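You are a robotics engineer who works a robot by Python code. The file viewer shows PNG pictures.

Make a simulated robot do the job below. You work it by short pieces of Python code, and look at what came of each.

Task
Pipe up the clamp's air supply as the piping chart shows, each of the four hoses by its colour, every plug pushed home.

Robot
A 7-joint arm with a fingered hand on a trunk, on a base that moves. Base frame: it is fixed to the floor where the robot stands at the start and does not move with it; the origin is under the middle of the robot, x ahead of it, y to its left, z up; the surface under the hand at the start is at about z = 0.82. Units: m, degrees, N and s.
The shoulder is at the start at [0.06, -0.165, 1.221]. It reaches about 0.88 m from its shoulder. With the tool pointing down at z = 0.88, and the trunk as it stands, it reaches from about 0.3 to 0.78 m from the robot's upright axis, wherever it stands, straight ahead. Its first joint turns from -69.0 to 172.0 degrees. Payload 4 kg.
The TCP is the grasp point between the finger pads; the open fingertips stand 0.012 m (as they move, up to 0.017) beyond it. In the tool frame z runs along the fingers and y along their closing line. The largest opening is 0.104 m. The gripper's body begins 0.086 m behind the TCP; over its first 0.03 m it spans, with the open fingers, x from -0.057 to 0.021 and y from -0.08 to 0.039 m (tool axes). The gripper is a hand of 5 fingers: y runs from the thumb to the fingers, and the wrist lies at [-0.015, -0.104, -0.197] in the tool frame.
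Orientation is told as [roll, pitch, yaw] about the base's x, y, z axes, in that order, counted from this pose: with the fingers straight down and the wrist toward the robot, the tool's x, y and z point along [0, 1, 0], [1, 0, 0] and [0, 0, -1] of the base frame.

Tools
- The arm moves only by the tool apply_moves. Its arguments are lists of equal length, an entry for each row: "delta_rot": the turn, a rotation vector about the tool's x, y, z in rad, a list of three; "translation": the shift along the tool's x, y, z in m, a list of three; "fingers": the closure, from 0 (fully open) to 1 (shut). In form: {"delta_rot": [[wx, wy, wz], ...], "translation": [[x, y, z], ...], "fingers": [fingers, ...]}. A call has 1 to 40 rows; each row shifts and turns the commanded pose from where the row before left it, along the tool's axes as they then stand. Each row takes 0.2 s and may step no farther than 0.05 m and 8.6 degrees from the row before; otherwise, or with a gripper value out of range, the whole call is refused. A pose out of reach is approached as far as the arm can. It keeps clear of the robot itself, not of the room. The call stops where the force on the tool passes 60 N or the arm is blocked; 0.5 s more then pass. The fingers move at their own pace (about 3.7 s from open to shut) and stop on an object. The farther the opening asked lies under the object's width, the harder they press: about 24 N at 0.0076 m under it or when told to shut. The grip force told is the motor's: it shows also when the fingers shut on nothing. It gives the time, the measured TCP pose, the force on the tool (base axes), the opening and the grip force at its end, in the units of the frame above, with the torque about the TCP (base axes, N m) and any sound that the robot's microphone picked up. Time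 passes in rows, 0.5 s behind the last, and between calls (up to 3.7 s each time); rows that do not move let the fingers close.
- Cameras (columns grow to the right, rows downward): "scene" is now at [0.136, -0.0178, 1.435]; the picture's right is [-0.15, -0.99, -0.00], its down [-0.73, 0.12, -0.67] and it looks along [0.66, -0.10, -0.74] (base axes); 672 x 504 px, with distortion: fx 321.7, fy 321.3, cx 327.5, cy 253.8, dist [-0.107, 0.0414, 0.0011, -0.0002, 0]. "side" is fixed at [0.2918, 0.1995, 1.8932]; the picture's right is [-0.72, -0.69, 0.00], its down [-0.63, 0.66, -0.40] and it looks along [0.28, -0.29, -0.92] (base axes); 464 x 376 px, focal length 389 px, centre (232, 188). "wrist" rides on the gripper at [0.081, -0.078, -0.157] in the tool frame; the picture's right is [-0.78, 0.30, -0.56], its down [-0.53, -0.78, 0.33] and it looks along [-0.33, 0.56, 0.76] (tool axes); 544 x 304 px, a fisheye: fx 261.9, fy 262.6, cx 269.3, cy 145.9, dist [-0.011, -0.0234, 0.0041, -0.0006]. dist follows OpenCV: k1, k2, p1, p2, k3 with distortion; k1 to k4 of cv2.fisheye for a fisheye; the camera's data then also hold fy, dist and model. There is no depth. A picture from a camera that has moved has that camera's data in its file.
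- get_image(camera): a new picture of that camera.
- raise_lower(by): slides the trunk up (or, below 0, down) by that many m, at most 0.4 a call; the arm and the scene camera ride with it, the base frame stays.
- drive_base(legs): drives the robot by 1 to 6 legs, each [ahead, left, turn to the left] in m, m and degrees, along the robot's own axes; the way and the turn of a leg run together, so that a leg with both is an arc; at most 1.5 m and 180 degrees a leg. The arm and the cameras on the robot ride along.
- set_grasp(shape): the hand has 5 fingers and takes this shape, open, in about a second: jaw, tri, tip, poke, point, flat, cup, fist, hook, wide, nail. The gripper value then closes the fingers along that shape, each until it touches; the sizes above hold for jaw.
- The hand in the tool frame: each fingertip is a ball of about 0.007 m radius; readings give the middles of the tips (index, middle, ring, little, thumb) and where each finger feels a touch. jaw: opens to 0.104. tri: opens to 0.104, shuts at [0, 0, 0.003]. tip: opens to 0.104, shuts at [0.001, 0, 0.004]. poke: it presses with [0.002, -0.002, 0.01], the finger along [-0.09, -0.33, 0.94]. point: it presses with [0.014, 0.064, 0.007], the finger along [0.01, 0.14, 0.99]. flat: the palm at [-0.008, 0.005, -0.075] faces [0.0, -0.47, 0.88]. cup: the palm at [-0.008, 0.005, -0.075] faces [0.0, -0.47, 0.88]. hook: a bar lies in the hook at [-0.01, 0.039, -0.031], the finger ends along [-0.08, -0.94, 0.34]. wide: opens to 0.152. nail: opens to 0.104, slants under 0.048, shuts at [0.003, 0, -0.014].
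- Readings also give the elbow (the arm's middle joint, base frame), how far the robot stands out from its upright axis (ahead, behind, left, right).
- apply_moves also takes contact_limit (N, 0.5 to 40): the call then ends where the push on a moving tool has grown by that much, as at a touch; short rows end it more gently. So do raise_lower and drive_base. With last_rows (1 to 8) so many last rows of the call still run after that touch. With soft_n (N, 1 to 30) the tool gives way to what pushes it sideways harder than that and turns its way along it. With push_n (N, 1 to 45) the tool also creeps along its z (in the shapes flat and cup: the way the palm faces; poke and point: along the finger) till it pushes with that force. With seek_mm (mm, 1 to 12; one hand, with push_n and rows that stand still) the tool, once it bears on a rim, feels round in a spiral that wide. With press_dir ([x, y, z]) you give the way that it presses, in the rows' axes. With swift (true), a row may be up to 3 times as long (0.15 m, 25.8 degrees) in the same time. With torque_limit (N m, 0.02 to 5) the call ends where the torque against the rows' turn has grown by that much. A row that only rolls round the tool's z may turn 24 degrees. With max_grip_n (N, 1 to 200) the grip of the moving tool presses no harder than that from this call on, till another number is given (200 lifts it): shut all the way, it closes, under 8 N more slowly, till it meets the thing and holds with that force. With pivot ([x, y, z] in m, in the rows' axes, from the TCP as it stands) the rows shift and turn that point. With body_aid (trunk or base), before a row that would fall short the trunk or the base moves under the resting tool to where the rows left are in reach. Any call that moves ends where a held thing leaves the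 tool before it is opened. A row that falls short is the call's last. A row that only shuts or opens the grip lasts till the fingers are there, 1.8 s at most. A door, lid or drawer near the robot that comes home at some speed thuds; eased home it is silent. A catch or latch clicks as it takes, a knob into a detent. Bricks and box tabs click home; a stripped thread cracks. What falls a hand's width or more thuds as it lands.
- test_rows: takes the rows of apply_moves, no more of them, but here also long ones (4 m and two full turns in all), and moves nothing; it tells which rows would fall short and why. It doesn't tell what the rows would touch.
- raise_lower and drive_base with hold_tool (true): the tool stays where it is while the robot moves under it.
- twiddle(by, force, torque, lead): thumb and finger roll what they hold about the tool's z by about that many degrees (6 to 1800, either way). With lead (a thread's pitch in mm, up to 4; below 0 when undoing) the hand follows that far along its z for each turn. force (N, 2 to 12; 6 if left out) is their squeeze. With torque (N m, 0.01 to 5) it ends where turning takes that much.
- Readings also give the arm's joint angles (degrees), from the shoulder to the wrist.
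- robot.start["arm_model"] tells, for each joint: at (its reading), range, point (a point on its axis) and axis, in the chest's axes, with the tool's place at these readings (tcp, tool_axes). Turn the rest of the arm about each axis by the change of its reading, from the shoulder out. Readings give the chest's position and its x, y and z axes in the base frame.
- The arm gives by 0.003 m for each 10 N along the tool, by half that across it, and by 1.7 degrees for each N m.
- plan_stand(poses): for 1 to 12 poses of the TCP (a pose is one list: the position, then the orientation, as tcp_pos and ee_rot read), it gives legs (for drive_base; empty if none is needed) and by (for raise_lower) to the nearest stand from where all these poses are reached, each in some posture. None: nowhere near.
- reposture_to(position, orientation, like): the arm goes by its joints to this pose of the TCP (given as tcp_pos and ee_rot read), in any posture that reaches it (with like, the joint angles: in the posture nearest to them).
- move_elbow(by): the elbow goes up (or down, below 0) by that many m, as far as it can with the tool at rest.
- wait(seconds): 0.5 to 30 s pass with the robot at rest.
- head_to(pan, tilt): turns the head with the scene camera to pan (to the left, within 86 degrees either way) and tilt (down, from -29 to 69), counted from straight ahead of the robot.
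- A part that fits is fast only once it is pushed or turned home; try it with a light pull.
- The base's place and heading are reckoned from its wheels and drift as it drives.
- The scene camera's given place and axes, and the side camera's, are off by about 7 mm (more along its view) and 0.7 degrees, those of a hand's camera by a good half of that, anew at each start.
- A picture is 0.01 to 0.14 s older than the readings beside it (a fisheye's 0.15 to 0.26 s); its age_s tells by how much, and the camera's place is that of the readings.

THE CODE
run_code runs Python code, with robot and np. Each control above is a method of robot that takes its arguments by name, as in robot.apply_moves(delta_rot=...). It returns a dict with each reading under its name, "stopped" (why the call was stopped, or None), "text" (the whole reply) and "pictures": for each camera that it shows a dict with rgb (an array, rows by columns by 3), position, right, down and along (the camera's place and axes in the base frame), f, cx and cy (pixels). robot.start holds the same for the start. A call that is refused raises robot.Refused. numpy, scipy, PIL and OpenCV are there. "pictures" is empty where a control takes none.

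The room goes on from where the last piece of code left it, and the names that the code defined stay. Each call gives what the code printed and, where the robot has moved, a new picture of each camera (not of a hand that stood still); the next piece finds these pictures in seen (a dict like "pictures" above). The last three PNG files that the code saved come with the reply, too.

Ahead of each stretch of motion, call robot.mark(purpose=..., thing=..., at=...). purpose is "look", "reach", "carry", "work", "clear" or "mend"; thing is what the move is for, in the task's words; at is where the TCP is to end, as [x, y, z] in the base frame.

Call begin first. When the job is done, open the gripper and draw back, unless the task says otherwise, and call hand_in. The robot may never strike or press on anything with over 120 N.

Request:
begin()

```text
The code runs in /workdir/runs/start0.
clock: 0.0
tcp_pos: [0.4451, -0.2734, 1.1823]
ee_rot: [-0.1, 0.0, 0.0]
contact_force: [0.2, -0.8, 0.5]
wrist_torque: [-0.03, 0.01, 0.02]
grip_width: 0.1037
gripper_force: 0.0
shape: jaw
fingertips: [[0.0059, 0.058, 0.0033], [-0.011, 0.0588, 0.0046], [-0.0278, 0.0593, 0.0005], [-0.0426, 0.0568, -0.019], [0.0, -0.0589, 0.0028]]
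joint angles: [62.5, 68.4, -23.6, 124.7, -104.4, 103.8, -138.1]
elbow: [0.1865, -0.4778, 1.1757]
trunk travel left (down, up): [-0.716, 0.194]
robot x, y, heading: [-0.0012, 0.0026, -0.1]
stands out: [0.521, 0.24, 0.24, 0.561]
chest position: [0.0002, -0.0038, 1.2225]
chest axes: [[1.0, 0.0, -0.0017], [0.0, 1.0, 0.0035], [0.0017, -0.0035, 1.0]]
head pan, tilt: [-8.8, 47.8]
at 0 s; pictures: scene, wrist, side
```

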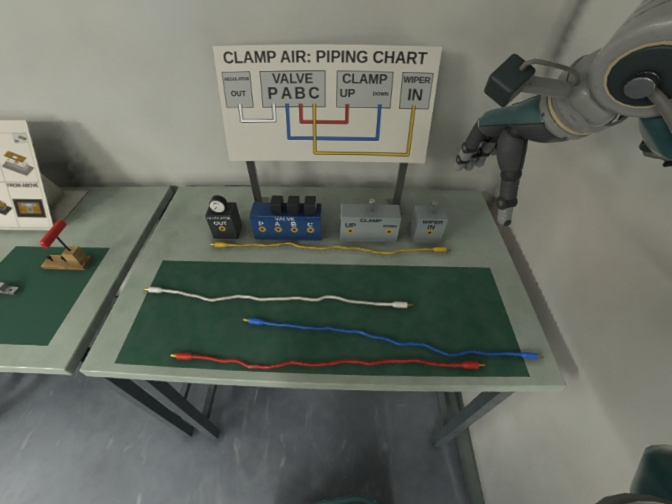

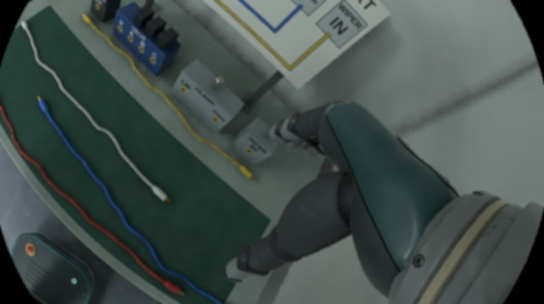

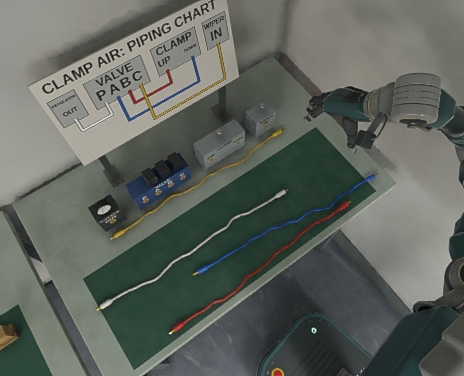

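```python
import cv2, json
from PIL import Image
S=robot.start
print(S.keys())
for k,p in S['pictures'].items():
    print(k,{a:(b if a!='rgb' else b.shape) for a,b in p.items()})
print(S['arm_model'])
def crop(p,box,s,name):
    im=Image.fromarray(p['rgb']).crop(box)
    im=im.resize((int(im.width*s),int(im.height*s)),Image.BICUBIC); im.save(name)
crop(S['pictures']['scene'],(190,30,470,270),4,'a.png')
crop(S['pictures']['scene'],(110,220,570,400),3,'b.png')
crop(S['pictures']['side'],(60,70,400,350),4,'c.png')
```

```text
dict_keys(['stopped', 'text', 'clock', 'tcp_pos', 'ee_rot', 'contact_force', 'wrist_torque', 'grip_width', 'gripper_force', 'shape', 'fingertips', 'joint angles', 'elbow', 'trunk travel left (down, up)', 'robot x, y, heading', 'stands out', 'chest position', 'chest axes', 'head pan, tilt', 'pictures', 'arm_model'])
scene {'position': array([ 0.136 , -0.0178,  1.435 ]), 'right': array([-0.1525, -0.9883, -0.0032]), 'down': array([-0.7329,  0.1152, -0.6705]), 'along': array([ 0.6631, -0.1   , -0.7419]), 'f': 321.7, 'cx': 327.5, 'cy': 253.8, 'fy': 321.3, 'dist': array([-0.107 ,  0.0414,  0.0011, -0.0002,  0.    ]), 'model': 'radial', 'age_s': 0.117, 'rgb': (504, 672, 3)}
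wrist {'position': array([ 0.3671, -0.1917,  1.3371]), 'right': array([ 0.2973, -0.7769,  0.555 ]), 'down': array([-0.7768, -0.5348, -0.3326]), 'along': array([ 0.5552, -0.3323, -0.7624]), 'f': 261.9, 'cx': 269.3, 'cy': 145.9, 'fy': 262.6, 'dist': array([-0.011 , -0.0234,  0.0041, -0.0006]), 'model': 'fisheye', 'age_s': 0.177, 'rgb': (304, 544, 3)}
side {'position': array([0.2918, 0.1995, 1.8932]), 'right': array([-0.7241, -0.6896,  0.    ]), 'down': array([-0.6311,  0.6626, -0.4034]), 'along': array([ 0.2782, -0.2921, -0.915 ]), 'f': 389.3, 'cx': 232.0, 'cy': 188.0, 'age_s': 0.115, 'rgb': (376, 464, 3)}
{'at': [62.49, 68.44, -23.58, 124.73, -104.42, 103.76, -138.06], 'range': [[-66.0, 170.0], [-23.0, 147.0], [-147.0, 147.0], [2.0, 144.0], [-164.0, 164.0], [-115.0, 115.0], [-172.0, 172.0]], 'point': [[0.0579, -0.0908, 0.0003], [0.0579, -0.1608, 0.0006], [0.0911, -0.2557, -0.0164], [0.1838, -0.4742, -0.043], [0.242, -0.4209, 0.0253], [0.3361, -0.2789, 0.1606], [0.3693, -0.2792, 0.1168]], 'axis': [[0.0, -1.0, 0.0035], [-0.4603, -0.0031, -0.8877], [0.3262, -0.9306, -0.166], [-0.5726, -0.3342, 0.7486], [0.4323, 0.6528, 0.6221], [-0.5321, 0.7416, -0.4086], [0.6043, -0.0054, -0.7968]], 'slides': [False, False, False, False, False, False, False], 'tcp': [0.4412, -0.2652, -0.0364], 'tool_axes': [[0.0005, 1.0, -0.0063], [1.0, -0.0005, 0.0031], [0.0031, -0.0063, -1.0]]}
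at 0 s; pictures: a.png, b.png, c.png
```

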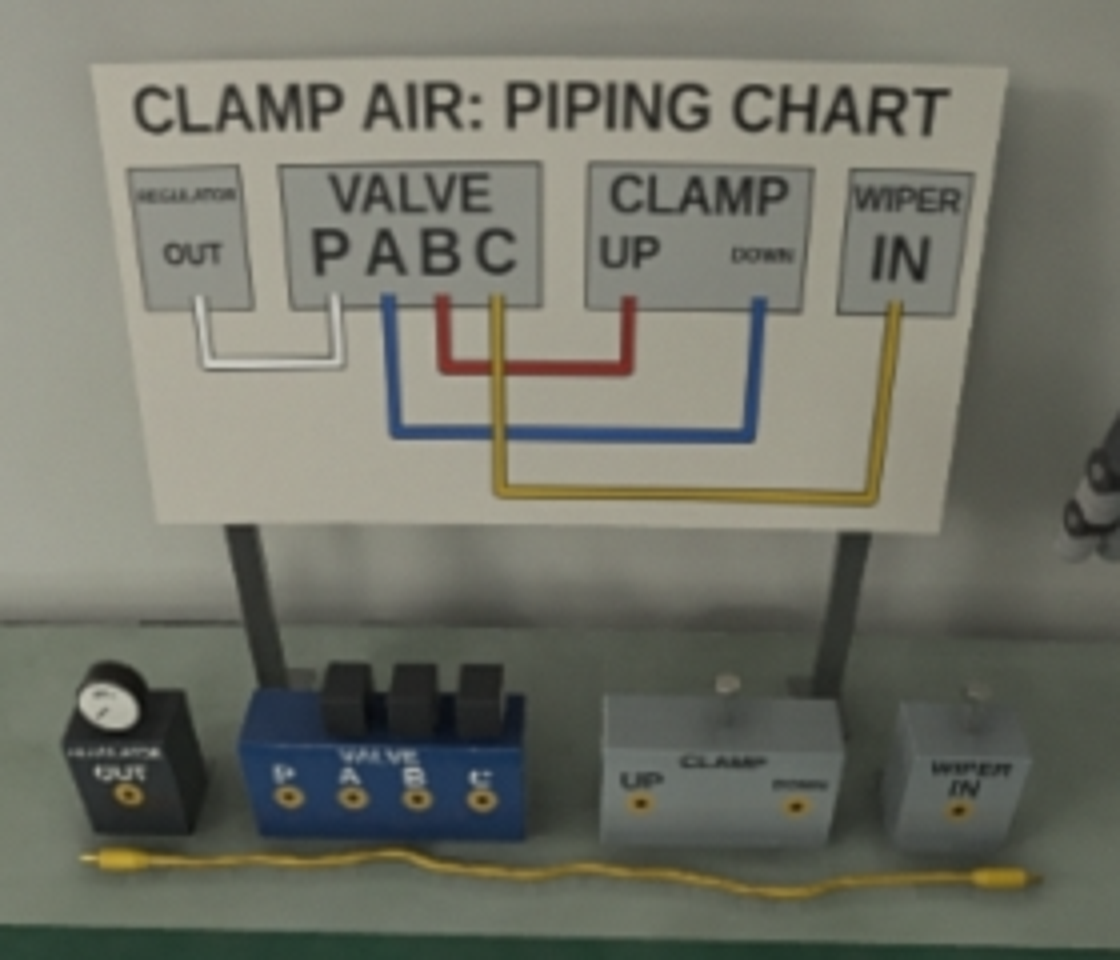

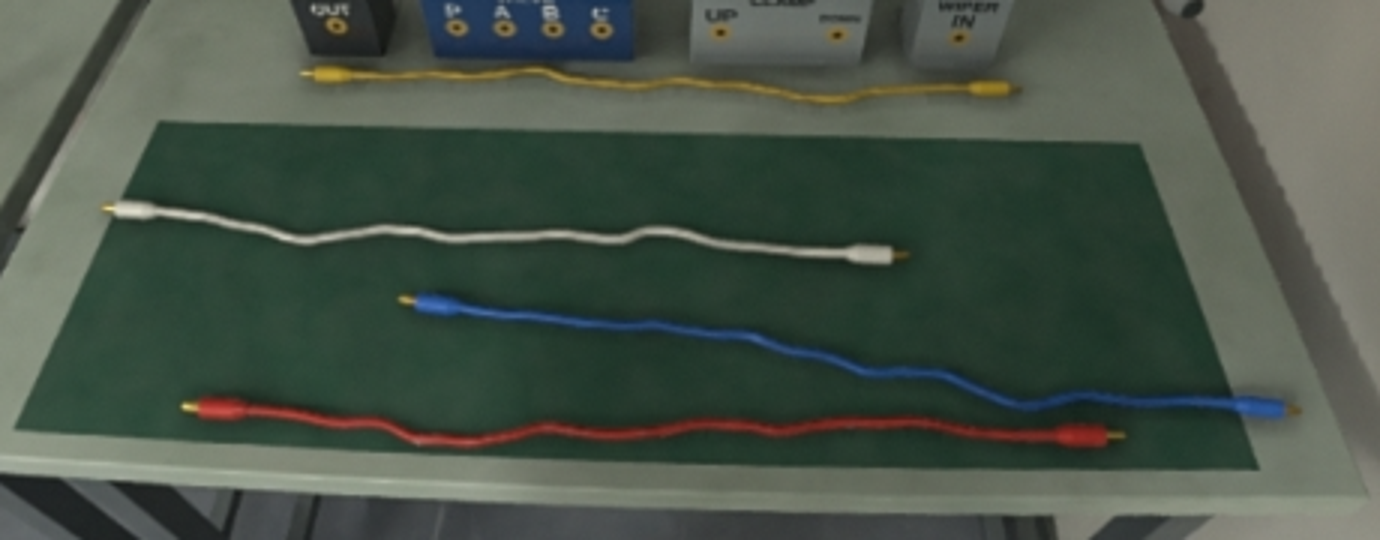

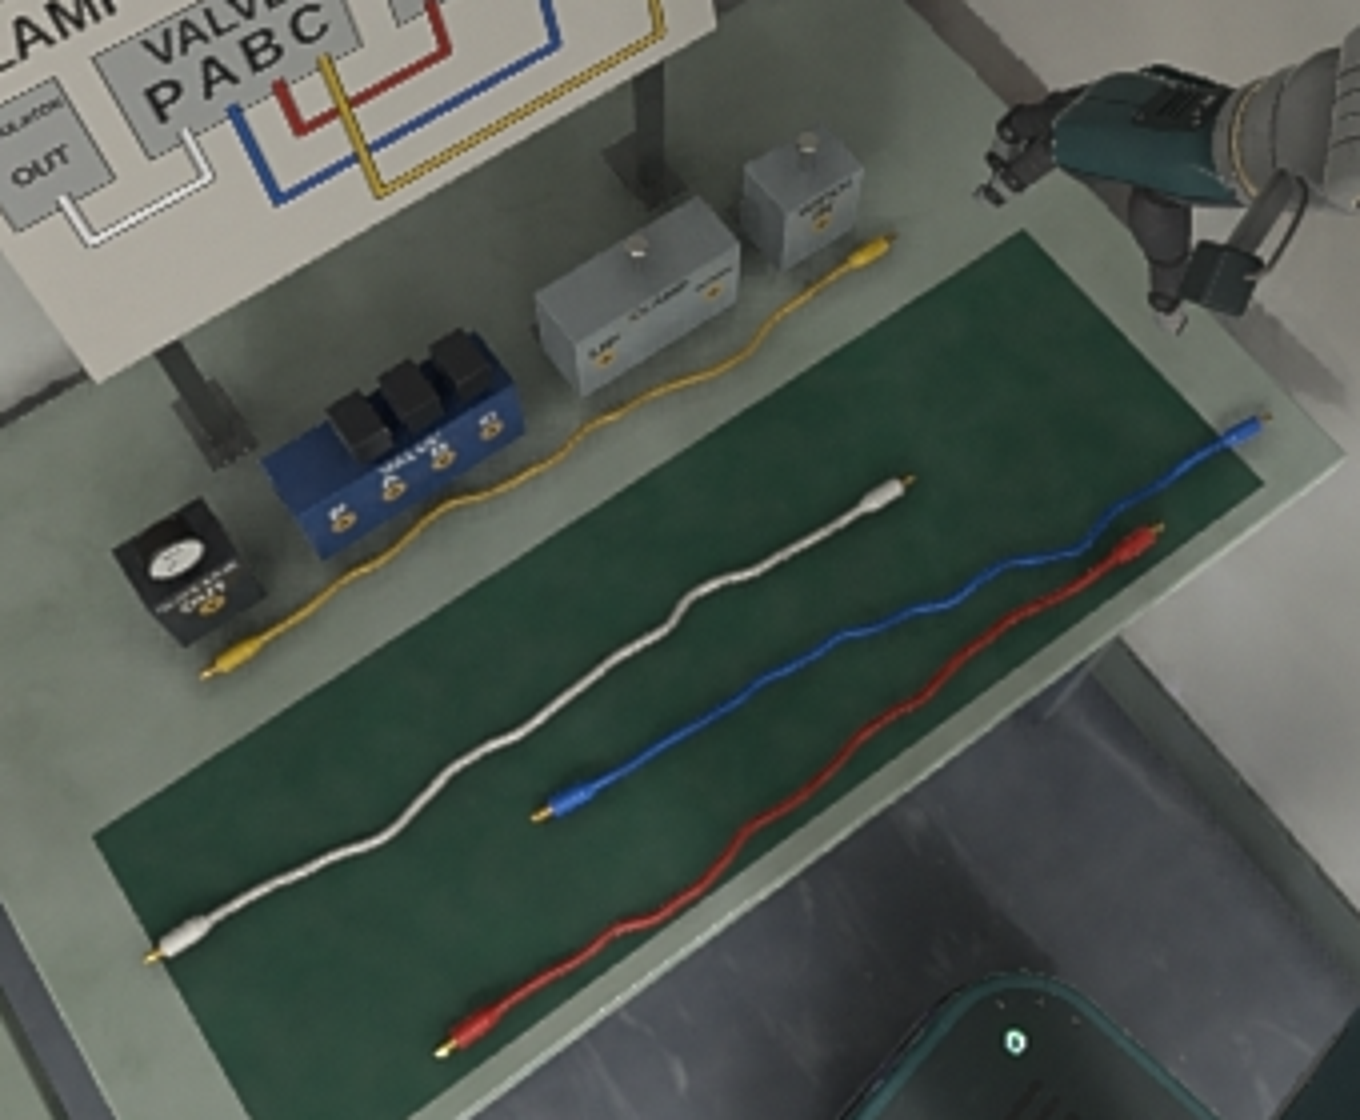

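```python
from scipy.spatial.transform import Rotation as Ro
from scipy.optimize import least_squares
np.set_printoptions(precision=4,suppress=True,linewidth=160)
def camR(p): return np.stack([p['right'],p['down'],p['along']],1)
def Kof(p): return np.array([[p['f'],0,p['cx']],[0,p.get('fy',p['f']),p['cy']],[0,0,1.]])
def ray(p,uv):
    uv=np.array(uv,float).reshape(-1,1,2)
    m=p.get('model')
    if m=='fisheye': n=cv2.fisheye.undistortPoints(uv,Kof(p),np.array(p['dist'],float))
    elif m=='radial': n=cv2.undistortPointsIter(uv,Kof(p),np.array(p['dist'],float),None,None,(3,100,1e-9))
    else: n=cv2.undistortPoints(uv,Kof(p),None)
    n=n.reshape(-1,2); d=np.c_[n,np.ones(len(n))]@camR(p).T
    d/=np.linalg.norm(d,axis=1)[:,None]
    return d[0] if len(d)==1 else d
def proj(p,X):
    X=np.array(X,float).reshape(-1,3); c=(X-p['position'])@camR(p)
    m=p.get('model')
    if m=='fisheye':
        r=np.hypot(c[:,0],c[:,1]); th=np.arctan2(r,c[:,2]); k=p['dist']
        td=th*(1+k[0]*th**2+k[1]*th**4+k[2]*th**6+k[3]*th**8)
        u=np.c_[p['f']*td*c[:,0]/r+p['cx'],p['fy']*td*c[:,1]/r+p['cy']]
    else:
        u=cv2.projectPoints(c,np.zeros(3),np.zeros(3),Kof(p),np.array(p['dist'],float) if m else None)[0].reshape(-1,2)
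    return u[0] if len(u)==1 else u
def onz(p,uv,z):
    d=ray(p,uv); return p['position']+d*(z-p['position'][2])/d[2]
def tri(obs):
    A=np.zeros((3,3));b=np.zeros(3)
    for p,uv in obs:
        d=ray(p,uv);M=np.eye(3)-np.outer(d,d);A+=M;b+=M@p['position']
    X=np.linalg.solve(A,b)
    return X,[np.round(proj(p,X)-uv,1) for p,uv in obs]
sc=S['pictures']['scene'];sd=S['pictures']['side'];wr=S['pictures']['wrist']
def cv_(x,y,box,s): return np.array([box[0]+(x+.5)/s-.5,box[1]+(y+.5)/s-.5])
A=lambda x,y:cv_(x,y,(190,30),4); B=lambda x,y:cv_(x,y,(110,220),3); C=lambda x,y:cv_(x,y,(60,70),4)
pts={'OUT':(A(128,794),C(211,604)),'P':(A(289,797),C(343,522)),'A':(A(352,798),C(393,490)),'B':(A(417,799),C(442,459)),'C':(A(482,800),C(490,428)),
'UP':(A(641,803),C(606,358)),'DOWN':(A(796,806),C(713,291)),'IN':(A(958,810),C(822,222)),
'yL':(A(82,858),C(203,677)),'yR':(A(1041,880),C(896,237)),'wL':(B(103,209),C(146,960)),'wR':(B(908,256),C(913,479)),
'bL':(B(399,299),C(532,819)),'bR':(B(1301,410),C(1271,414)),'rL':(B(182,407),C(436,1054)),'rR':(B(1125,436),C(1163,526)),
'm1':(B(159,121),C(93,836)),'m2':(B(1140,144),C(1024,229)),'m3':(B(1259,470),C(1265,484))}
for k,(a,b) in pts.items():
    X,e=tri([(sc,a),(sd,b)]); print(k,X,e,proj(wr,X))
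crop(wr,(0,0,300,304),4,'a.png')
```

```text
OUT [0.7819 0.1695 0.8593] [array([-1.1,  0.8]), array([ 0.4, -1.3])] [100.2482   2.9038]
P [0.7619 0.0641 0.8587] [array([-1.3,  0.9]), array([ 0.5, -1.4])] [122.7815  25.4587]
A [0.754  0.023  0.8593] [array([-1.2,  0.8]), array([ 0.5, -1.2])] [132.8777  35.2324]
B [ 0.7465 -0.0185  0.859 ] [array([-1.3,  0.8]), array([ 0.6, -1.3])] [143.8695  45.8616]
C [ 0.7394 -0.0601  0.8587] [array([-1.3,  0.8]), array([ 0.6, -1.2])] [155.622   57.0287]
UP [ 0.7168 -0.1596  0.8625] [array([-1.6,  0.8]), array([ 0.8, -1.3])] [185.5431  86.2567]
DOWN [ 0.6972 -0.2563  0.8645] [array([-1.7,  0.7]), array([ 1. , -1.2])] [217.4395 116.3993]
IN [ 0.677  -0.3587  0.866 ] [array([-1.6,  0.5]), array([ 1., -1.])] [251.645  148.2319]
yL [0.7592 0.2068 0.8271] [array([-1.3,  1. ]), array([ 0.4, -1.5])] [84.5001 10.4116]
yR [ 0.6362 -0.4063  0.8355] [array([-2. ,  0.6]), array([ 1.2, -1.2])] [255.6327 177.3088]
wL [0.638  0.3577 0.8201] [array([-1. ,  0.8]), array([ 0.2, -1.2])] [24.3878 17.0409]
wR [ 0.4914 -0.2558  0.8335] [array([-2.2,  0.9]), array([ 1.1, -1.4])] [169.8916 200.3187]
bL [0.5198 0.116  0.8205] [array([-1.3,  1.1]), array([ 0.2, -1.4])] [40.4652 92.7273]
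bR [ 0.3274 -0.4786  0.8401] [array([-2.6, -0.1]), array([ 1.4, -0.7])] [237.8038 316.3517]
rL [0.4564 0.2653 0.8174] [array([-1.1,  1.1]), array([ 0. , -1.2])] [-7.3872 82.5354]
rR [ 0.3329 -0.3518  0.8367] [array([-2.8,  0.5]), array([ 1.4, -1.2])] [182.5141 294.1974]
m1 [0.7301 0.3309 0.818 ] [array([-1.3,  1. ]), array([ 0.3, -1.5])] [52.3417  1.627 ]
m2 [ 0.568  -0.4864  0.8295] [array([-2.2,  0.4]), array([ 1.4, -1. ])] [272.2588 218.8974]
m3 [ 0.2976 -0.4334  0.8312] [array([-2.7, -0. ]), array([ 1.4, -0.8])] [212.4957 321.9997]
at 0 s; pictures: a.png
```

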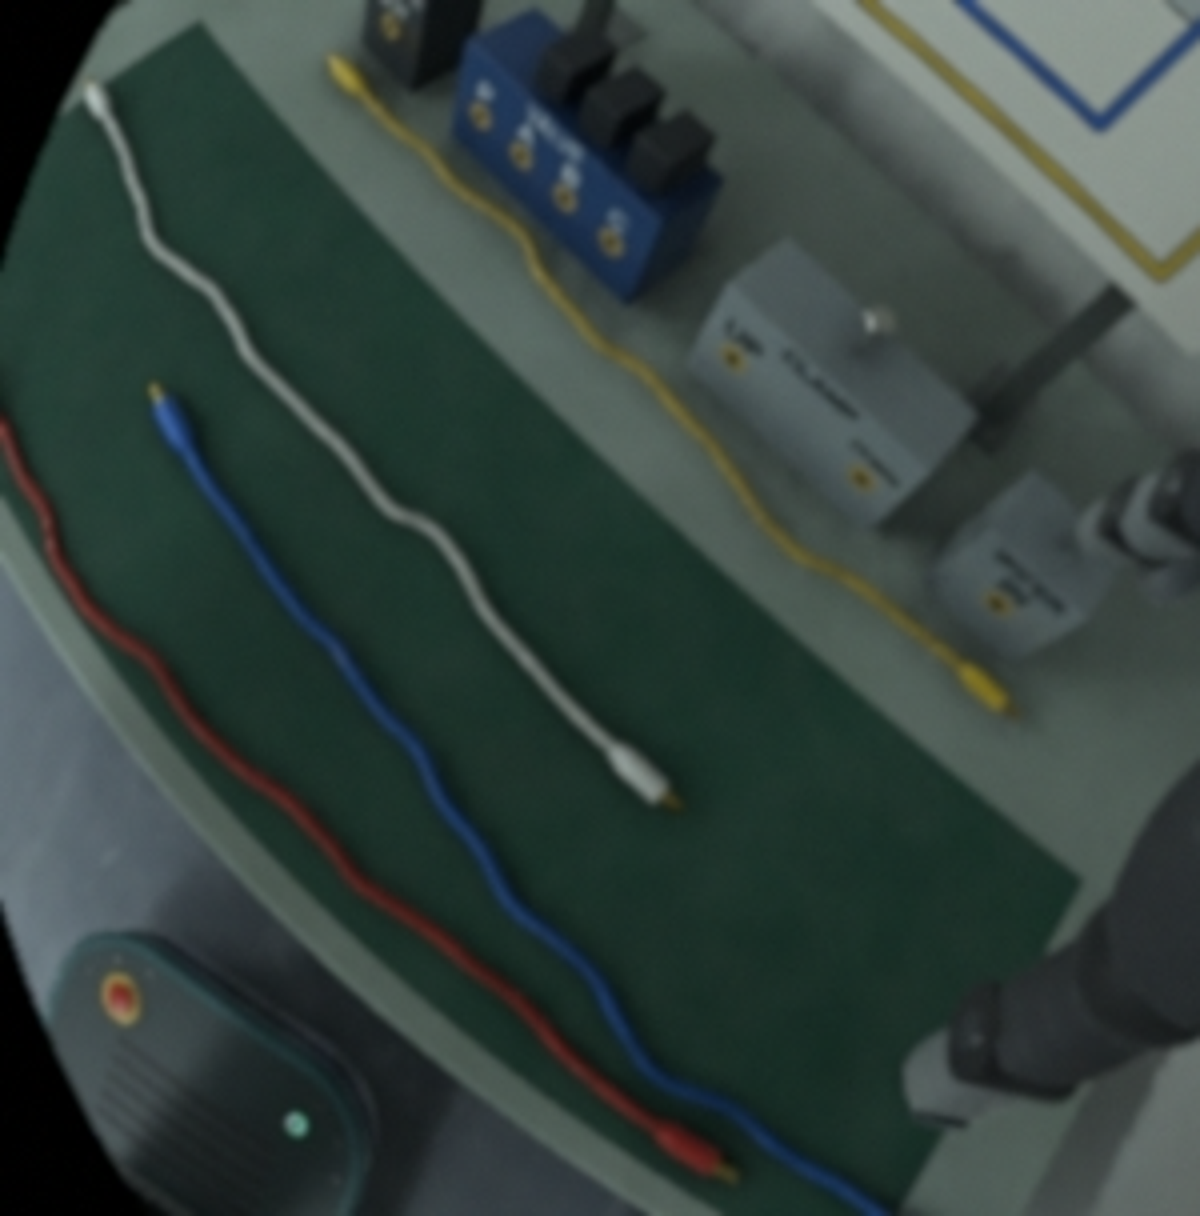

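```python
def avg(cam,n=6):
    acc=None
    for i in range(n):
        r=robot.get_image(camera=cam); p=r['pictures'][cam]
        acc=p['rgb'].astype(float) if acc is None else acc+p['rgb']
    p=dict(p); p['rgb']=np.clip(acc/n+.5,0,255).astype(np.uint8); p['f32']=acc/n
    return p,r
import time
t=time.time()
sc,r=avg('scene'); sd,_=avg('side'); wr,_=avg('wrist')
print(time.time()-t, r['text'], r.keys())
def crop(p,box,s,name,gain=1.0,marks=None,grid=0):
    a=np.clip(p['rgb'].astype(float)*gain,0,255).astype(np.uint8)
    box=[int(round(b)) for b in box]
    im=Image.fromarray(a).crop(box)
    im=np.array(im.resize((int(im.width*s),int(im.height*s)),Image.BICUBIC))
    if grid:
        for x in range((box[0]//grid+1)*grid,box[2],grid):
            X=int((x-box[0]+.5)*s); cv2.line(im,(X,0),(X,8),(255,255,0),1); cv2.putText(im,str(x),(X-12,20),0,.4,(255,255,0),1)
        for y in range((box[1]//grid+1)*grid,box[3],grid):
            Y=int((y-box[1]+.5)*s); cv2.line(im,(0,Y),(8,Y),(255,255,0),1); cv2.putText(im,str(y),(10,Y+4),0,.4,(255,255,0),1)
    if marks is not None:
        for m in np.array(marks).reshape(-1,2):
            cv2.drawMarker(im,(int((m[0]-box[0]+.5)*s),int((m[1]-box[1]+.5)*s)),(255,0,255),cv2.MARKER_CROSS,7,1)
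    if name: Image.fromarray(im).save(name)
    return im
crop(sc,(400,0,672,504),3,'a.png',1.3,grid=20);
crop(sc,(440,335,560,385),11,'b.png',1.5,grid=10);
crop(sc,(195,185,335,260),10,'c.png',1.5,grid=10);
```

```text
8.58289384841919 taken dict_keys(['stopped', 'text', 'taken', 'pictures'])
at 0 s; pictures: a.png, b.png, c.png
```

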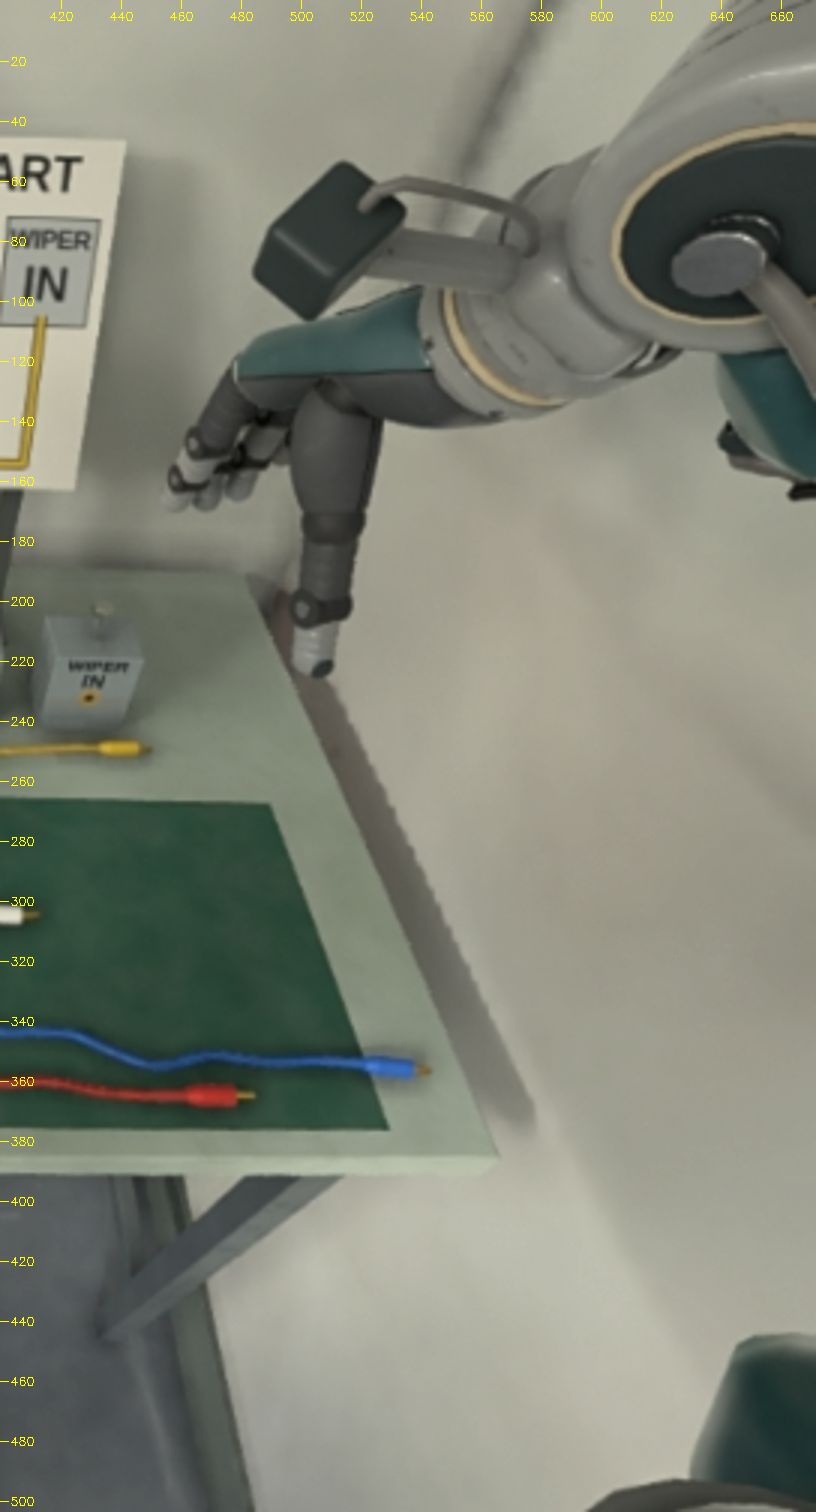

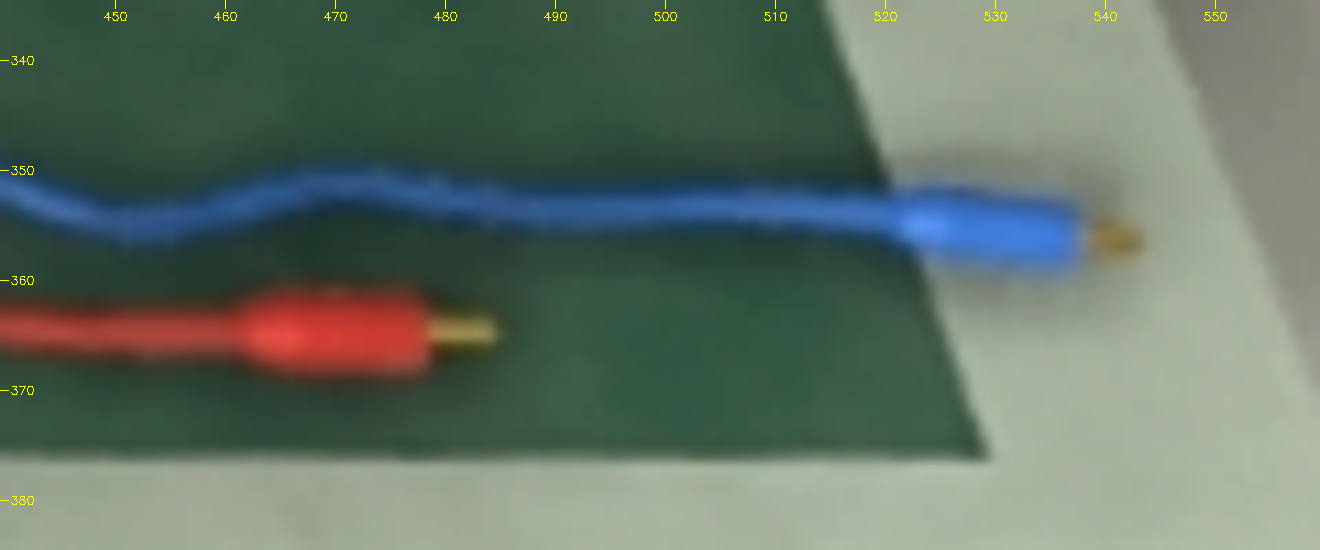

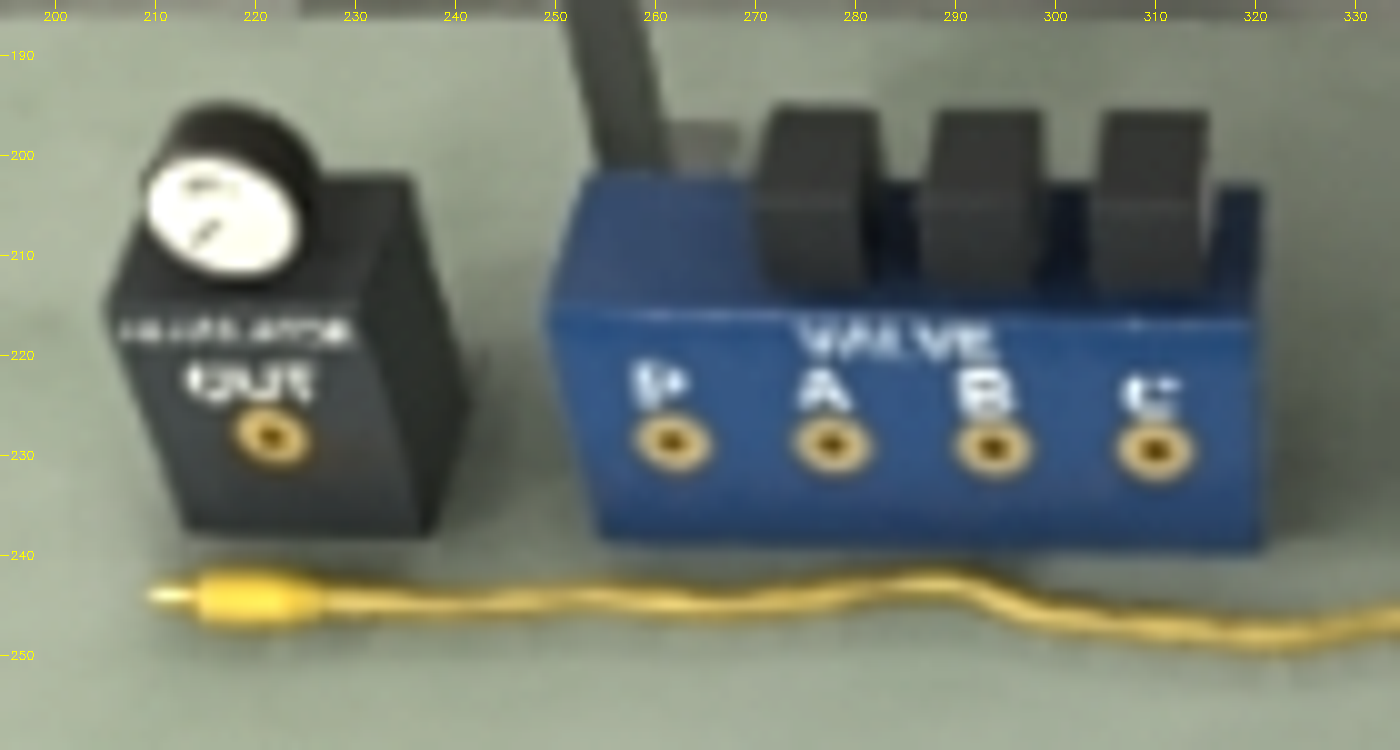

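```python
W=lambda x,y:cv_(x,y,(0,0),4)
wp={'OUT':W(390,26),'P':W(481,115),'A':W(521,155),'B':W(565,197),'C':W(611,241),'UP':W(733,357),'DOWN':W(862,478),'IN':W(998,603),'yR':W(1019,718),'wR':W(683,809),'bL':W(152,385),'rR':W(737,1178),'m1':W(200,21),'m2':W(1082,880)}
def adj(p,d):
    q=dict(p); R=camR(p)@Ro.from_rotvec(d[3:]).as_matrix()
    q['position']=p['position']+camR(p)@d[:3]; q['right'],q['down'],q['along']=R.T
    return q
names=list(pts); X0=np.array([tri([(sc,pts[k][0]),(sd,pts[k][1])])[0] for k in names])
def res(v):
    cs=[adj(p,v[6*i:6*i+6]) for i,p in enumerate((sc,sd,wr))]; zt,zp=v[18:20]; X=v[20:].reshape(-1,3); r=[]
    for k,x in zip(names,X):
        s=.3 if k[0].isupper() or k[0]=='m' else .6
        r+=list((proj(cs[0],x)-pts[k][0])/s)+list((proj(cs[1],x)-pts[k][1])/s)
        if k in wp: r+=list((proj(cs[2],x)-wp[k])/s)
        r.append((x[2]-(zp if k[0].isupper() else zt+(0.0 if k[0]=='m' else .007)))/.001)
    r+=list(v[:18]/np.array([.004,.004,.007,.007,.007,.007]*2+[.0025,.0025,.004,.004,.004,.004]))
    r.append((zt-.82)/.005)
    return np.array(r)
o=least_squares(res,np.r_[np.zeros(18),.82,.86,X0.ravel()],x_scale=.01)
print(o.cost,o.x[:18].reshape(3,6),o.x[18:20])
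D0=o.x[:18].reshape(3,6).copy(); XX=dict(zip(names,o.x[20:].reshape(-1,3)))
for k in names: print(k,XX[k])
sc2,sd2,wr2=[adj(p,d) for p,d in zip((sc,sd,wr),D0)]
zt=o.x[18]
print('yaw ports',np.degrees(np.arctan2(*( (XX['OUT']-XX['IN'])[[0,1]]*[-1,1]))),'mat',np.degrees(np.arctan2(*( (XX['m1']-XX['m2'])[[0,1]]*[-1,1]))))
th=np.arctan2(*( (XX['OUT']-XX['IN'])[[0,1]]*[-1,1])); RT=Ro.from_euler('z',th).as_matrix()
T=lambda x:np.array(x)@RT
for k in names: print(k,T(XX[k]))
print('table FR',T(onz(sc2,(566,385),zt)),'BR',T(onz(sc2,(481,191),zt)),'FL',T(onz(sc2,(80,370),zt)))
print('wall floor',T(onz(sc2,(446,400),0)),T(onz(sc2,(468,500),0)),'leg',T(onz(sc2,(435,446),0)),T(onz(sc2,(217,437),0)))
print('chart BL',T(tri([(sc2,A(158,523)),(sd2,C(96,385))])[0]),'BR',T(tri([(sc2,A(940,533)),(sd2,C(716,25))])[0]),'TL',T(tri([(sc2,A(92,65)),(sd2,(28,83))])[0]))
print('valve top',T(tri([(sc2,(249.3,215.7)),(sd2,C(298,530))])[0]),'clamp',T(tri([(sc2,A(602,748)),(sd2,C(571,338)),(wr2,W(735,283))])[0]))
print('robot base front',onz(sd2,C(1020,972),.25),onz(sc2,(345,497),.25))
```

```text
9.363661017504606 [[ 0.0002  0.0021  0.0025 -0.0072 -0.0051 -0.0021]
 [ 0.0001  0.0001  0.0033 -0.0006  0.0043 -0.0063]
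 [ 0.0009 -0.0009 -0.003  -0.0003  0.0025  0.0027]] [0.818  0.8574]
OUT [0.7736 0.1698 0.8576]
P [0.7545 0.0649 0.8573]
A [0.747  0.024  0.8573]
B [ 0.7397 -0.0174  0.8572]
C [ 0.7324 -0.0585  0.8572]
UP [ 0.7132 -0.1585  0.8577]
DOWN [ 0.6954 -0.2566  0.8574]
IN [ 0.6766 -0.3599  0.8574]
yL [0.7513 0.2068 0.8251]
yR [ 0.6374 -0.4103  0.8249]
wL [0.6269 0.3543 0.8248]
wR [ 0.4912 -0.2588  0.8249]
bL [0.5113 0.1152 0.825 ]
bR [ 0.3276 -0.4881  0.8249]
rL [0.4473 0.2616 0.8249]
rR [ 0.3325 -0.3581  0.8249]
m1 [0.7205 0.3295 0.8181]
m2 [ 0.5692 -0.4909  0.818 ]
m3 [ 0.2968 -0.4412  0.8179]
yaw ports -10.381584266002623 mat -10.452177477958271
OUT [0.7303 0.3064 0.8576]
P [0.7305 0.1998 0.8573]
A [0.7304 0.1582 0.8573]
B [0.7307 0.1162 0.8572]
C [0.731  0.0745 0.8572]
UP [ 0.7301 -0.0274  0.8577]
DOWN [ 0.7302 -0.1271  0.8574]
IN [ 0.7303 -0.2321  0.8574]
yL [0.7018 0.3388 0.8251]
yR [ 0.7009 -0.2887  0.8249]
wL [0.5527 0.4615 0.8248]
wR [ 0.5298 -0.1661  0.8249]
bL [0.4822 0.2054 0.825 ]
bR [ 0.4102 -0.4211  0.8249]
rL [0.3928 0.338  0.8249]
rR [ 0.3916 -0.2924  0.8249]
m1 [0.6493 0.4539 0.8181]
m2 [ 0.6483 -0.3803  0.818 ]
m3 [ 0.3715 -0.3805  0.8179]
table FR [ 0.3543 -0.4483  0.818 ] BR [ 0.966  -0.4519  0.818 ] FL [0.3537 0.5206 0.818 ]
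wall floor [ 0.5776 -0.4848 -0.    ] [ 0.2171 -0.4986  0.    ] leg [ 0.3959 -0.4065  0.    ] [0.4008 0.4733 0.    ]
chart BL [0.8461 0.286  0.9879] BR [ 0.8485 -0.213   0.987 ] TL [0.9183 0.2836 1.2379]
valve top [0.724  0.2263 0.9047] clamp [ 0.7389 -0.0039  0.897 ]
robot base front [ 0.1638 -0.1647  0.25  ] [ 0.1944 -0.0738  0.25  ]
at 0 s; pictures: none, as the robot has not moved
```

```python
AM=S['arm_model']; q0=np.array(AM['at']); PT=np.array(AM['point']); AX=np.array(AM['axis']); AX/=np.linalg.norm(AX,axis=1)[:,None]; RG=np.array(AM['range'])
def rodr(a,t):
    K=np.array([[0,-a[2],a[1]],[a[2],0,-a[0]],[-a[1],a[0],0]]); return np.eye(3)+np.sin(t)*K+(1-np.cos(t))*K@K
def fk(q):
    R=np.eye(3);t=np.zeros(3);ps=[];ax=[]
    for i in range(7):
        ps.append(R@PT[i]+t); ax.append(R@AX[i])
        Ri=rodr(AX[i],np.radians(q[i]-q0[i])); t=t+R@(PT[i]-Ri@PT[i]); R=R@Ri
    return R@np.array(AM['tcp'])+t,R@np.array(AM['tool_axes']).T,np.array(ps),np.array(ax)
def ik(p,R,q,it=60,w=0.02):
    q=np.array(q,float); mid=RG.mean(1); half=(RG[:,1]-RG[:,0])/2
    for k in range(it):
        pp,RR,ps,ax=fk(q); e=np.r_[p-pp,.25*Ro.from_matrix(R@RR.T).as_rotvec()]
        J=np.r_[np.cross(ax,pp-ps).T,.25*ax.T]; Jp=J.T@np.linalg.inv(J@J.T+1e-4*np.eye(6))
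        g=-w*((q-mid)/half)**5*(k<it-8)
        dq=Jp@e+(np.eye(7)-Jp@J)@g; dq*=min(1,.2/np.abs(dq).max())
        q=np.clip(q+np.degrees(dq),RG[:,0],RG[:,1])
    return q,np.linalg.norm(e),ps
def Rz(d): return Ro.from_euler('z',d,degrees=True).as_matrix()
def graspR(head,side,tilt,roll=0,pitch=0):
    # table frame; head: heading of the plug's pin; side +1: pin toward tool +x, -1: toward -x
    a=np.array([1.,0,0]); dn=np.array([0,0,-1.]); f=np.radians(tilt)
    z=dn*np.cos(f)+a*np.sin(f); x=side*(a*np.cos(f)-dn*np.sin(f)); R=np.stack([x,np.cross(z,x),z],1)
    return Rz(head)@rodr([0,-1,0],np.radians(pitch))@rodr(a,np.radians(roll))@R
R0=np.array([[0,1,0],[1,0,0],[0,0,-1.]]).T
def Rof(e): return Ro.from_euler('xyz',e,degrees=True).as_matrix()@R0
def eof(R): return Ro.from_matrix(R@R0.T).as_euler('xyz',degrees=True)
PV={k:T(XX[k]) for k in names}
def simseq(base,hd,cz,tl=40,tr=45,verbose=True):
    Rc=Rz(hd); pc=np.array([base[0],base[1],cz])
    seq=[]
    for c,l,rr in (('y','C','IN'),('w','OUT','P'),('b','A','DOWN'),('r','B','UP')):
        seq+=[(c+'L',PV[c+'L']+[0,-.03,0],graspR(90,1,tl)),(l,PV[l]-[.02,0,0],graspR(0,1,tl)),(c+'R',PV[c+'R']+[0,.03,0],graspR(-90,-1,tr)),(rr,PV[rr]-[.02,0,0],graspR(0,-1,tr))]
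    q=q0.copy(); p,R,_,_=fk(q)
    for n,P,Rr in seq:
        P=Rc.T@(P-pc); Rr=Rc.T@Rr; rv=Ro.from_matrix(Rr@R.T).as_rotvec(); me=0
        for s in np.linspace(0,1,10)[1:]:
            q,e,ps=ik(p+(P-p)*s,Ro.from_rotvec(rv*s).as_matrix()@R,q,20,.1); me=max(me,e)
        p,R=P,Rr
        print(n,np.round(q),round(me,4),'elb',np.round(Rc@ps[3]+pc,2),'wr',np.round(Rc@ps[5]+pc,2))
simseq((.05,.2),10.4,1.22)
print();simseq((.08,.22),10.4,1.22,tl=0)
crop(sc,(420,385,520,504),8,'a.png',1.8,grid=10);
```

```text
yL [  49.   32.  -69.   78. -142.   30. -101.] 0.0 elb [ 0.39 -0.07  1.03] wr [0.6  0.17 0.97]
C [  81.   33. -117.   87. -141.   89.    5.] 0.0413 elb [ 0.45 -0.06  1.17] wr [0.57 0.18 1.  ]
yR [  76.   62. -116.   74. -158.   51. -125.] 0.0 elb [ 0.35 -0.2   1.17] wr [ 0.6  -0.13  0.97]
IN [  79.   66. -129.   43. -164.  -56. -171.] 0.0287 elb [ 0.34 -0.22  1.18] wr [ 0.58 -0.34  1.01]
wL [  32.   18.  -61.   97. -164.   53.  -87.] 0.0497 elb [ 0.33 -0.    0.95] wr [0.45 0.29 0.97]
OUT [  79.   -4. -118.   54. -126.   92.    4.] 0.0723 elb [0.45 0.15 1.15] wr [0.57 0.41 1.  ]
wR [  84.   67. -133.  116. -164.   84. -103.] 0.0234 elb [ 0.33 -0.22  1.19] wr [ 0.43 -0.01  0.98]
P [  80.   45. -113.   90. -162.   11. -168.] 0.099 elb [ 0.42 -0.13  1.17] wr [0.58 0.1  1.01]
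bL [ -11.   47.  -22.  123. -153.   38. -114.] 0.0 elb [ 0.15 -0.19  0.98] wr [0.38 0.04 0.97]
A [  80.   21. -114.   80. -138.   94.    6.] 0.1871 elb [0.47 0.   1.16] wr [0.57 0.26 1.  ]
bR [  57.  104. -115.  109. -164.   48. -102.] 0.1513 elb [ 0.14 -0.29  1.25] wr [ 0.31 -0.24  0.98]
DOWN [  90.   68. -135.   68. -164.  -35. -172.] 0.1664 elb [ 0.33 -0.23  1.21] wr [ 0.58 -0.23  1.01]
rL [ -28.   -4.  -16.  130. -164.   55. -150.] 0.0431 elb [-0.    0.05  0.91] wr [0.29 0.17 0.97]
B [  69.   30.  -97.   84. -152.   98.   -4.] 0.316 elb [ 0.44 -0.05  1.11] wr [0.57 0.22 1.  ]
rR [  53.   98. -114.  129. -164.   73. -103.] 0.1566 elb [ 0.17 -0.29  1.23] wr [ 0.29 -0.11  0.99]
UP [  90.   65. -130.   81. -164.  -19. -171.] 0.1813 elb [ 0.35 -0.22  1.21] wr [ 0.58 -0.13  1.01]

yL [  75.   23. -103.   82. -141.   64.  -91.] 0.0 elb [0.49 0.01 1.14] wr [0.6  0.29 1.02]
C [  84.   31. -111.   69. -109.   95.  -37.] 0.0 elb [ 0.49 -0.03  1.18] wr [0.7  0.18 1.05]
yR [  74.   68. -113.   79. -162.   52. -124.] 0.0 elb [ 0.36 -0.21  1.17] wr [ 0.6  -0.13  0.97]
IN [  80.   70. -130.   47. -164.  -56. -172.] 0.0445 elb [ 0.35 -0.22  1.19] wr [ 0.58 -0.34  1.01]
wL [  72.    6. -105.   92. -145.   84.  -72.] 0.0319 elb [0.49 0.11 1.11] wr [0.45 0.42 1.02]
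OUT [  79.   -9. -109.   28. -104.  100.  -41.] 0.0 elb [0.47 0.2  1.15] wr [0.7  0.41 1.05]
wR [  84.   73. -135.  120. -164.   84. -103.] 0.0498 elb [ 0.33 -0.22  1.19] wr [ 0.42 -0.01  0.98]
P [  77.   51. -111.   97. -164.   13. -170.] 0.1188 elb [ 0.43 -0.14  1.17] wr [0.58 0.1  1.01]
bL [  58.   53. -100.  132. -164.   84.  -78.] 0.0586 elb [ 0.39 -0.15  1.1 ] wr [0.38 0.16 1.02]
A [  84.   19. -112.   62. -105.   97.  -34.] 0.0 elb [0.5  0.04 1.18] wr [0.7  0.26 1.05]
bR [  55.  107. -117.  109. -164.   47.  -97.] 0.1768 elb [ 0.15 -0.27  1.26] wr [ 0.31 -0.24  0.98]
DOWN [  94.   73. -138.   72. -164.  -35. -172.] 0.1846 elb [ 0.34 -0.22  1.21] wr [ 0.58 -0.23  1.01]
rL [  68.   17. -116.  129. -156.  104.  -51.] 0.1235 elb [0.48 0.04 1.09] wr [0.29 0.29 1.02]
B [  85.   25. -114.   66. -105.   95.  -35.] 0.0 elb [0.5  0.01 1.19] wr [0.7  0.22 1.05]
rR [  45.  102. -111.  131. -164.   72.  -98.] 0.1826 elb [ 0.19 -0.27  1.25] wr [ 0.29 -0.11  0.99]
UP [  92.   70. -132.   86. -164.  -19. -172.] 0.2092 elb [ 0.35 -0.21  1.21] wr [ 0.58 -0.13  1.01]
at 0 s; pictures: a.png
```

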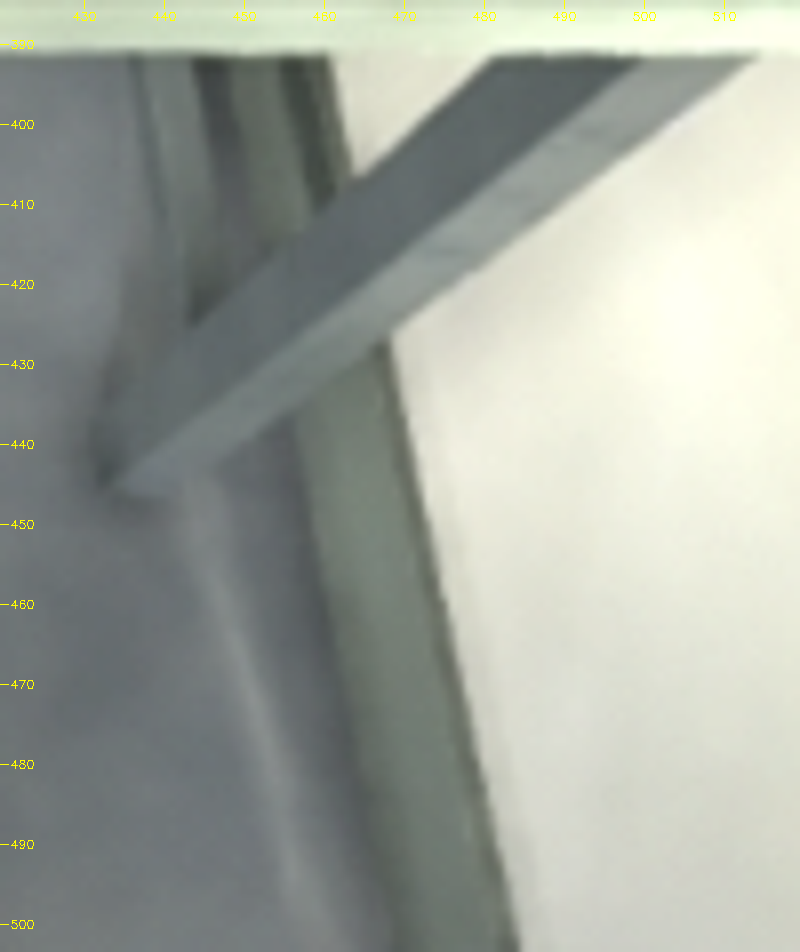

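```python
print('wall',T(onz(sc2,(456,430),0)),T(onz(sc2,(469,500),0)))
def simseq2(base,hd,cz,verbose=True):
    Rc=Rz(hd); pc=np.array([base[0],base[1],cz])
    Rp={'y':((.65,-.17),-60),'w':((.53,-.14),-90),'b':((.43,-.32),-105),'r':((.42,-.24),-100)}
    seq=[]
    for c,l,rr in (('y','C','IN'),('w','OUT','P'),('b','A','DOWN'),('r','B','UP')):
        seq+=[(c+'L',PV[c+'L']+[0,-.03,0],90),(l,PV[l]-[.017,0,0],0),(c+'R',np.r_[Rp[c][0],.829],Rp[c][1]),(rr,PV[rr]-[.017,0,0],0)]
    q=q0.copy(); p,R,_,_=fk(q); out=[]
    for n,P,h in seq:
        P=Rc.T@(P-pc); Rr=Rc.T@graspR(h,1,0); rv=Ro.from_matrix(Rr@R.T).as_rotvec(); me=0
        for s in np.linspace(0,1,7)[1:]:
            q,e,ps=ik(p+(P-p)*s,Ro.from_rotvec(rv*s).as_matrix()@R,q,20,.3); me=max(me,e)
        p,R=P,Rr; m=np.minimum(q-RG[:,0],RG[:,1]-q).min(); out.append((n,round(m)))
        if verbose: print(n,np.round(q),round(me,4),'elb',np.round(Rc@ps[3]+pc,2),'wr',np.round(Rc@ps[5]+pc,2))
    return out
simseq2((.08,.28),0,1.25)
for hd in (10,0,-15):
  for cz in (1.15,1.25,1.33):
    print(hd,cz,simseq2((.09,.28),hd,cz,False))
```

```text
wall [ 0.4561 -0.5038  0.    ] [ 0.2172 -0.5023  0.    ]
yL [  75.   16. -109.   77. -141.   55.  -94.] 0.0 elb [0.46 0.04 1.16] wr [0.6  0.29 1.02]
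C [  80.   20. -111.   58. -113.   89.  -46.] 0.0 elb [0.46 0.02 1.19] wr [0.7  0.18 1.05]
yR [  69.   20.  -99.    2. -101.   95.  -46.] 0.0114 elb [ 0.43 -0.01  1.14] wr [ 0.72 -0.1   1.03]
IN [  74.   39. -103.   34. -118.   69.  -80.] 0.0079 elb [ 0.4  -0.08  1.17] wr [ 0.7  -0.13  1.05]
wL [  78.    1. -118.   92. -143.   73.  -67.] 0.0 elb [0.47 0.13 1.17] wr [0.45 0.42 1.02]
OUT [  72.  -23. -107.    8. -114.   93.  -54.] 0.0002 elb [0.43 0.27 1.15] wr [0.7  0.41 1.05]
wR [  73.   52. -104.   58.  -80.   98.    5.] 0.0 elb [ 0.35 -0.13  1.18] wr [ 0.63 -0.13  1.03]
P [  79.    4. -112.   47. -108.   93.  -42.] 0.0 elb [0.47 0.12 1.18] wr [0.7  0.3  1.05]
bL [  63.   51. -109.  127. -164.   72.  -82.] 0.0266 elb [ 0.34 -0.13  1.14] wr [0.38 0.16 1.02]
A [  80.   10. -112.   52. -110.   92.  -42.] 0.0 elb [0.47 0.08 1.18] wr [0.7  0.26 1.05]
bR [ 63.  61. -97.  35. -80.  98. -14.] 0.0 elb [ 0.3  -0.17  1.17] wr [ 0.53 -0.33  1.03]
DOWN [  78.   38. -106.   52. -119.   79.  -64.] 0.0 elb [ 0.41 -0.07  1.19] wr [ 0.7  -0.02  1.05]
rL [  78.   11. -132.  128. -158.   91.  -43.] 0.0 elb [0.46 0.07 1.17] wr [0.29 0.29 1.02]
B [  80.   15. -112.   55. -111.   91.  -43.] 0.0 elb [0.46 0.05 1.19] wr [0.7  0.22 1.05]
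rR [ 64.  71. -97.  66. -82.  95.   3.] 0.0 elb [ 0.26 -0.19  1.19] wr [ 0.53 -0.24  1.03]
UP [  80.   31. -109.   59. -117.   85.  -53.] 0.0 elb [ 0.43 -0.04  1.19] wr [0.7  0.08 1.05]
10 1.15 [('yL', 28), ('C', 17), ('yR', 11), ('IN', 34), ('wL', 32), ('OUT', 13), ('wR', 9), ('P', 16), ('bL', 0), ('A', 16), ('bR', 9), ('DOWN', 25), ('rL', 0), ('B', 17), ('rR', 12), ('UP', 20)]
10 1.25 [('yL', 18), ('C', 24), ('yR', 19), ('IN', 44), ('wL', 20), ('OUT', 18), ('wR', 19), ('P', 21), ('bL', 0), ('A', 22), ('bR', 21), ('DOWN', 35), ('rL', 5), ('B', 23), ('rR', 25), ('UP', 28)]
10 1.33 [('yL', 13), ('C', 31), ('yR', 0), ('IN', 30), ('wL', 13), ('OUT', 18), ('wR', 26), ('P', 27), ('bL', 0), ('A', 28), ('bR', 5), ('DOWN', 42), ('rL', 0), ('B', 29), ('rR', 32), ('UP', 36)]
0 1.15 [('yL', 31), ('C', 19), ('yR', 11), ('IN', 35), ('wL', 25), ('OUT', 12), ('wR', 10), ('P', 17), ('bL', 4), ('A', 17), ('bR', 8), ('DOWN', 27), ('rL', 3), ('B', 19), ('rR', 8), ('UP', 22)]
0 1.25 [('yL', 22), ('C', 25), ('yR', 9), ('IN', 38), ('wL', 21), ('OUT', 8), ('wR', 18), ('P', 21), ('bL', 0), ('A', 22), ('bR', 17), ('DOWN', 36), ('rL', 7), ('B', 24), ('rR', 20), ('UP', 30)]
0 1.33 [('yL', 16), ('C', 32), ('yR', 11), ('IN', 5), ('wL', 13), ('OUT', 0), ('wR', 1), ('P', 22), ('bL', 0), ('A', 28), ('bR', 0), ('DOWN', 0), ('rL', 0), ('B', 0), ('rR', 0), ('UP', 37)]
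-15 1.15 [('yL', 24), ('C', 20), ('yR', 10), ('IN', 29), ('wL', 10), ('OUT', 0), ('wR', 10), ('P', 9), ('bL', 12), ('A', 15), ('bR', 7), ('DOWN', 30), ('rL', 9), ('B', 19), ('rR', 10), ('UP', 25)]
-15 1.25 [('yL', 21), ('C', 22), ('yR', 1), ('IN', 1), ('wL', 0), ('OUT', 0), ('wR', 15), ('P', 2), ('bL', 0), ('A', 10), ('bR', 13), ('DOWN', 35), ('rL', 7), ('B', 16), ('rR', 17), ('UP', 32)]
-15 1.33 [('yL', 16), ('C', 10), ('yR', 11), ('IN', 11), ('wL', 8), ('OUT', 0), ('wR', 0), ('P', 0), ('bL', 0), ('A', 0), ('bR', 2), ('DOWN', 2), ('rL', 0), ('B', 4), ('rR', 22), ('UP', 20)]
at 0 s; pictures: none, as the robot has not moved
```

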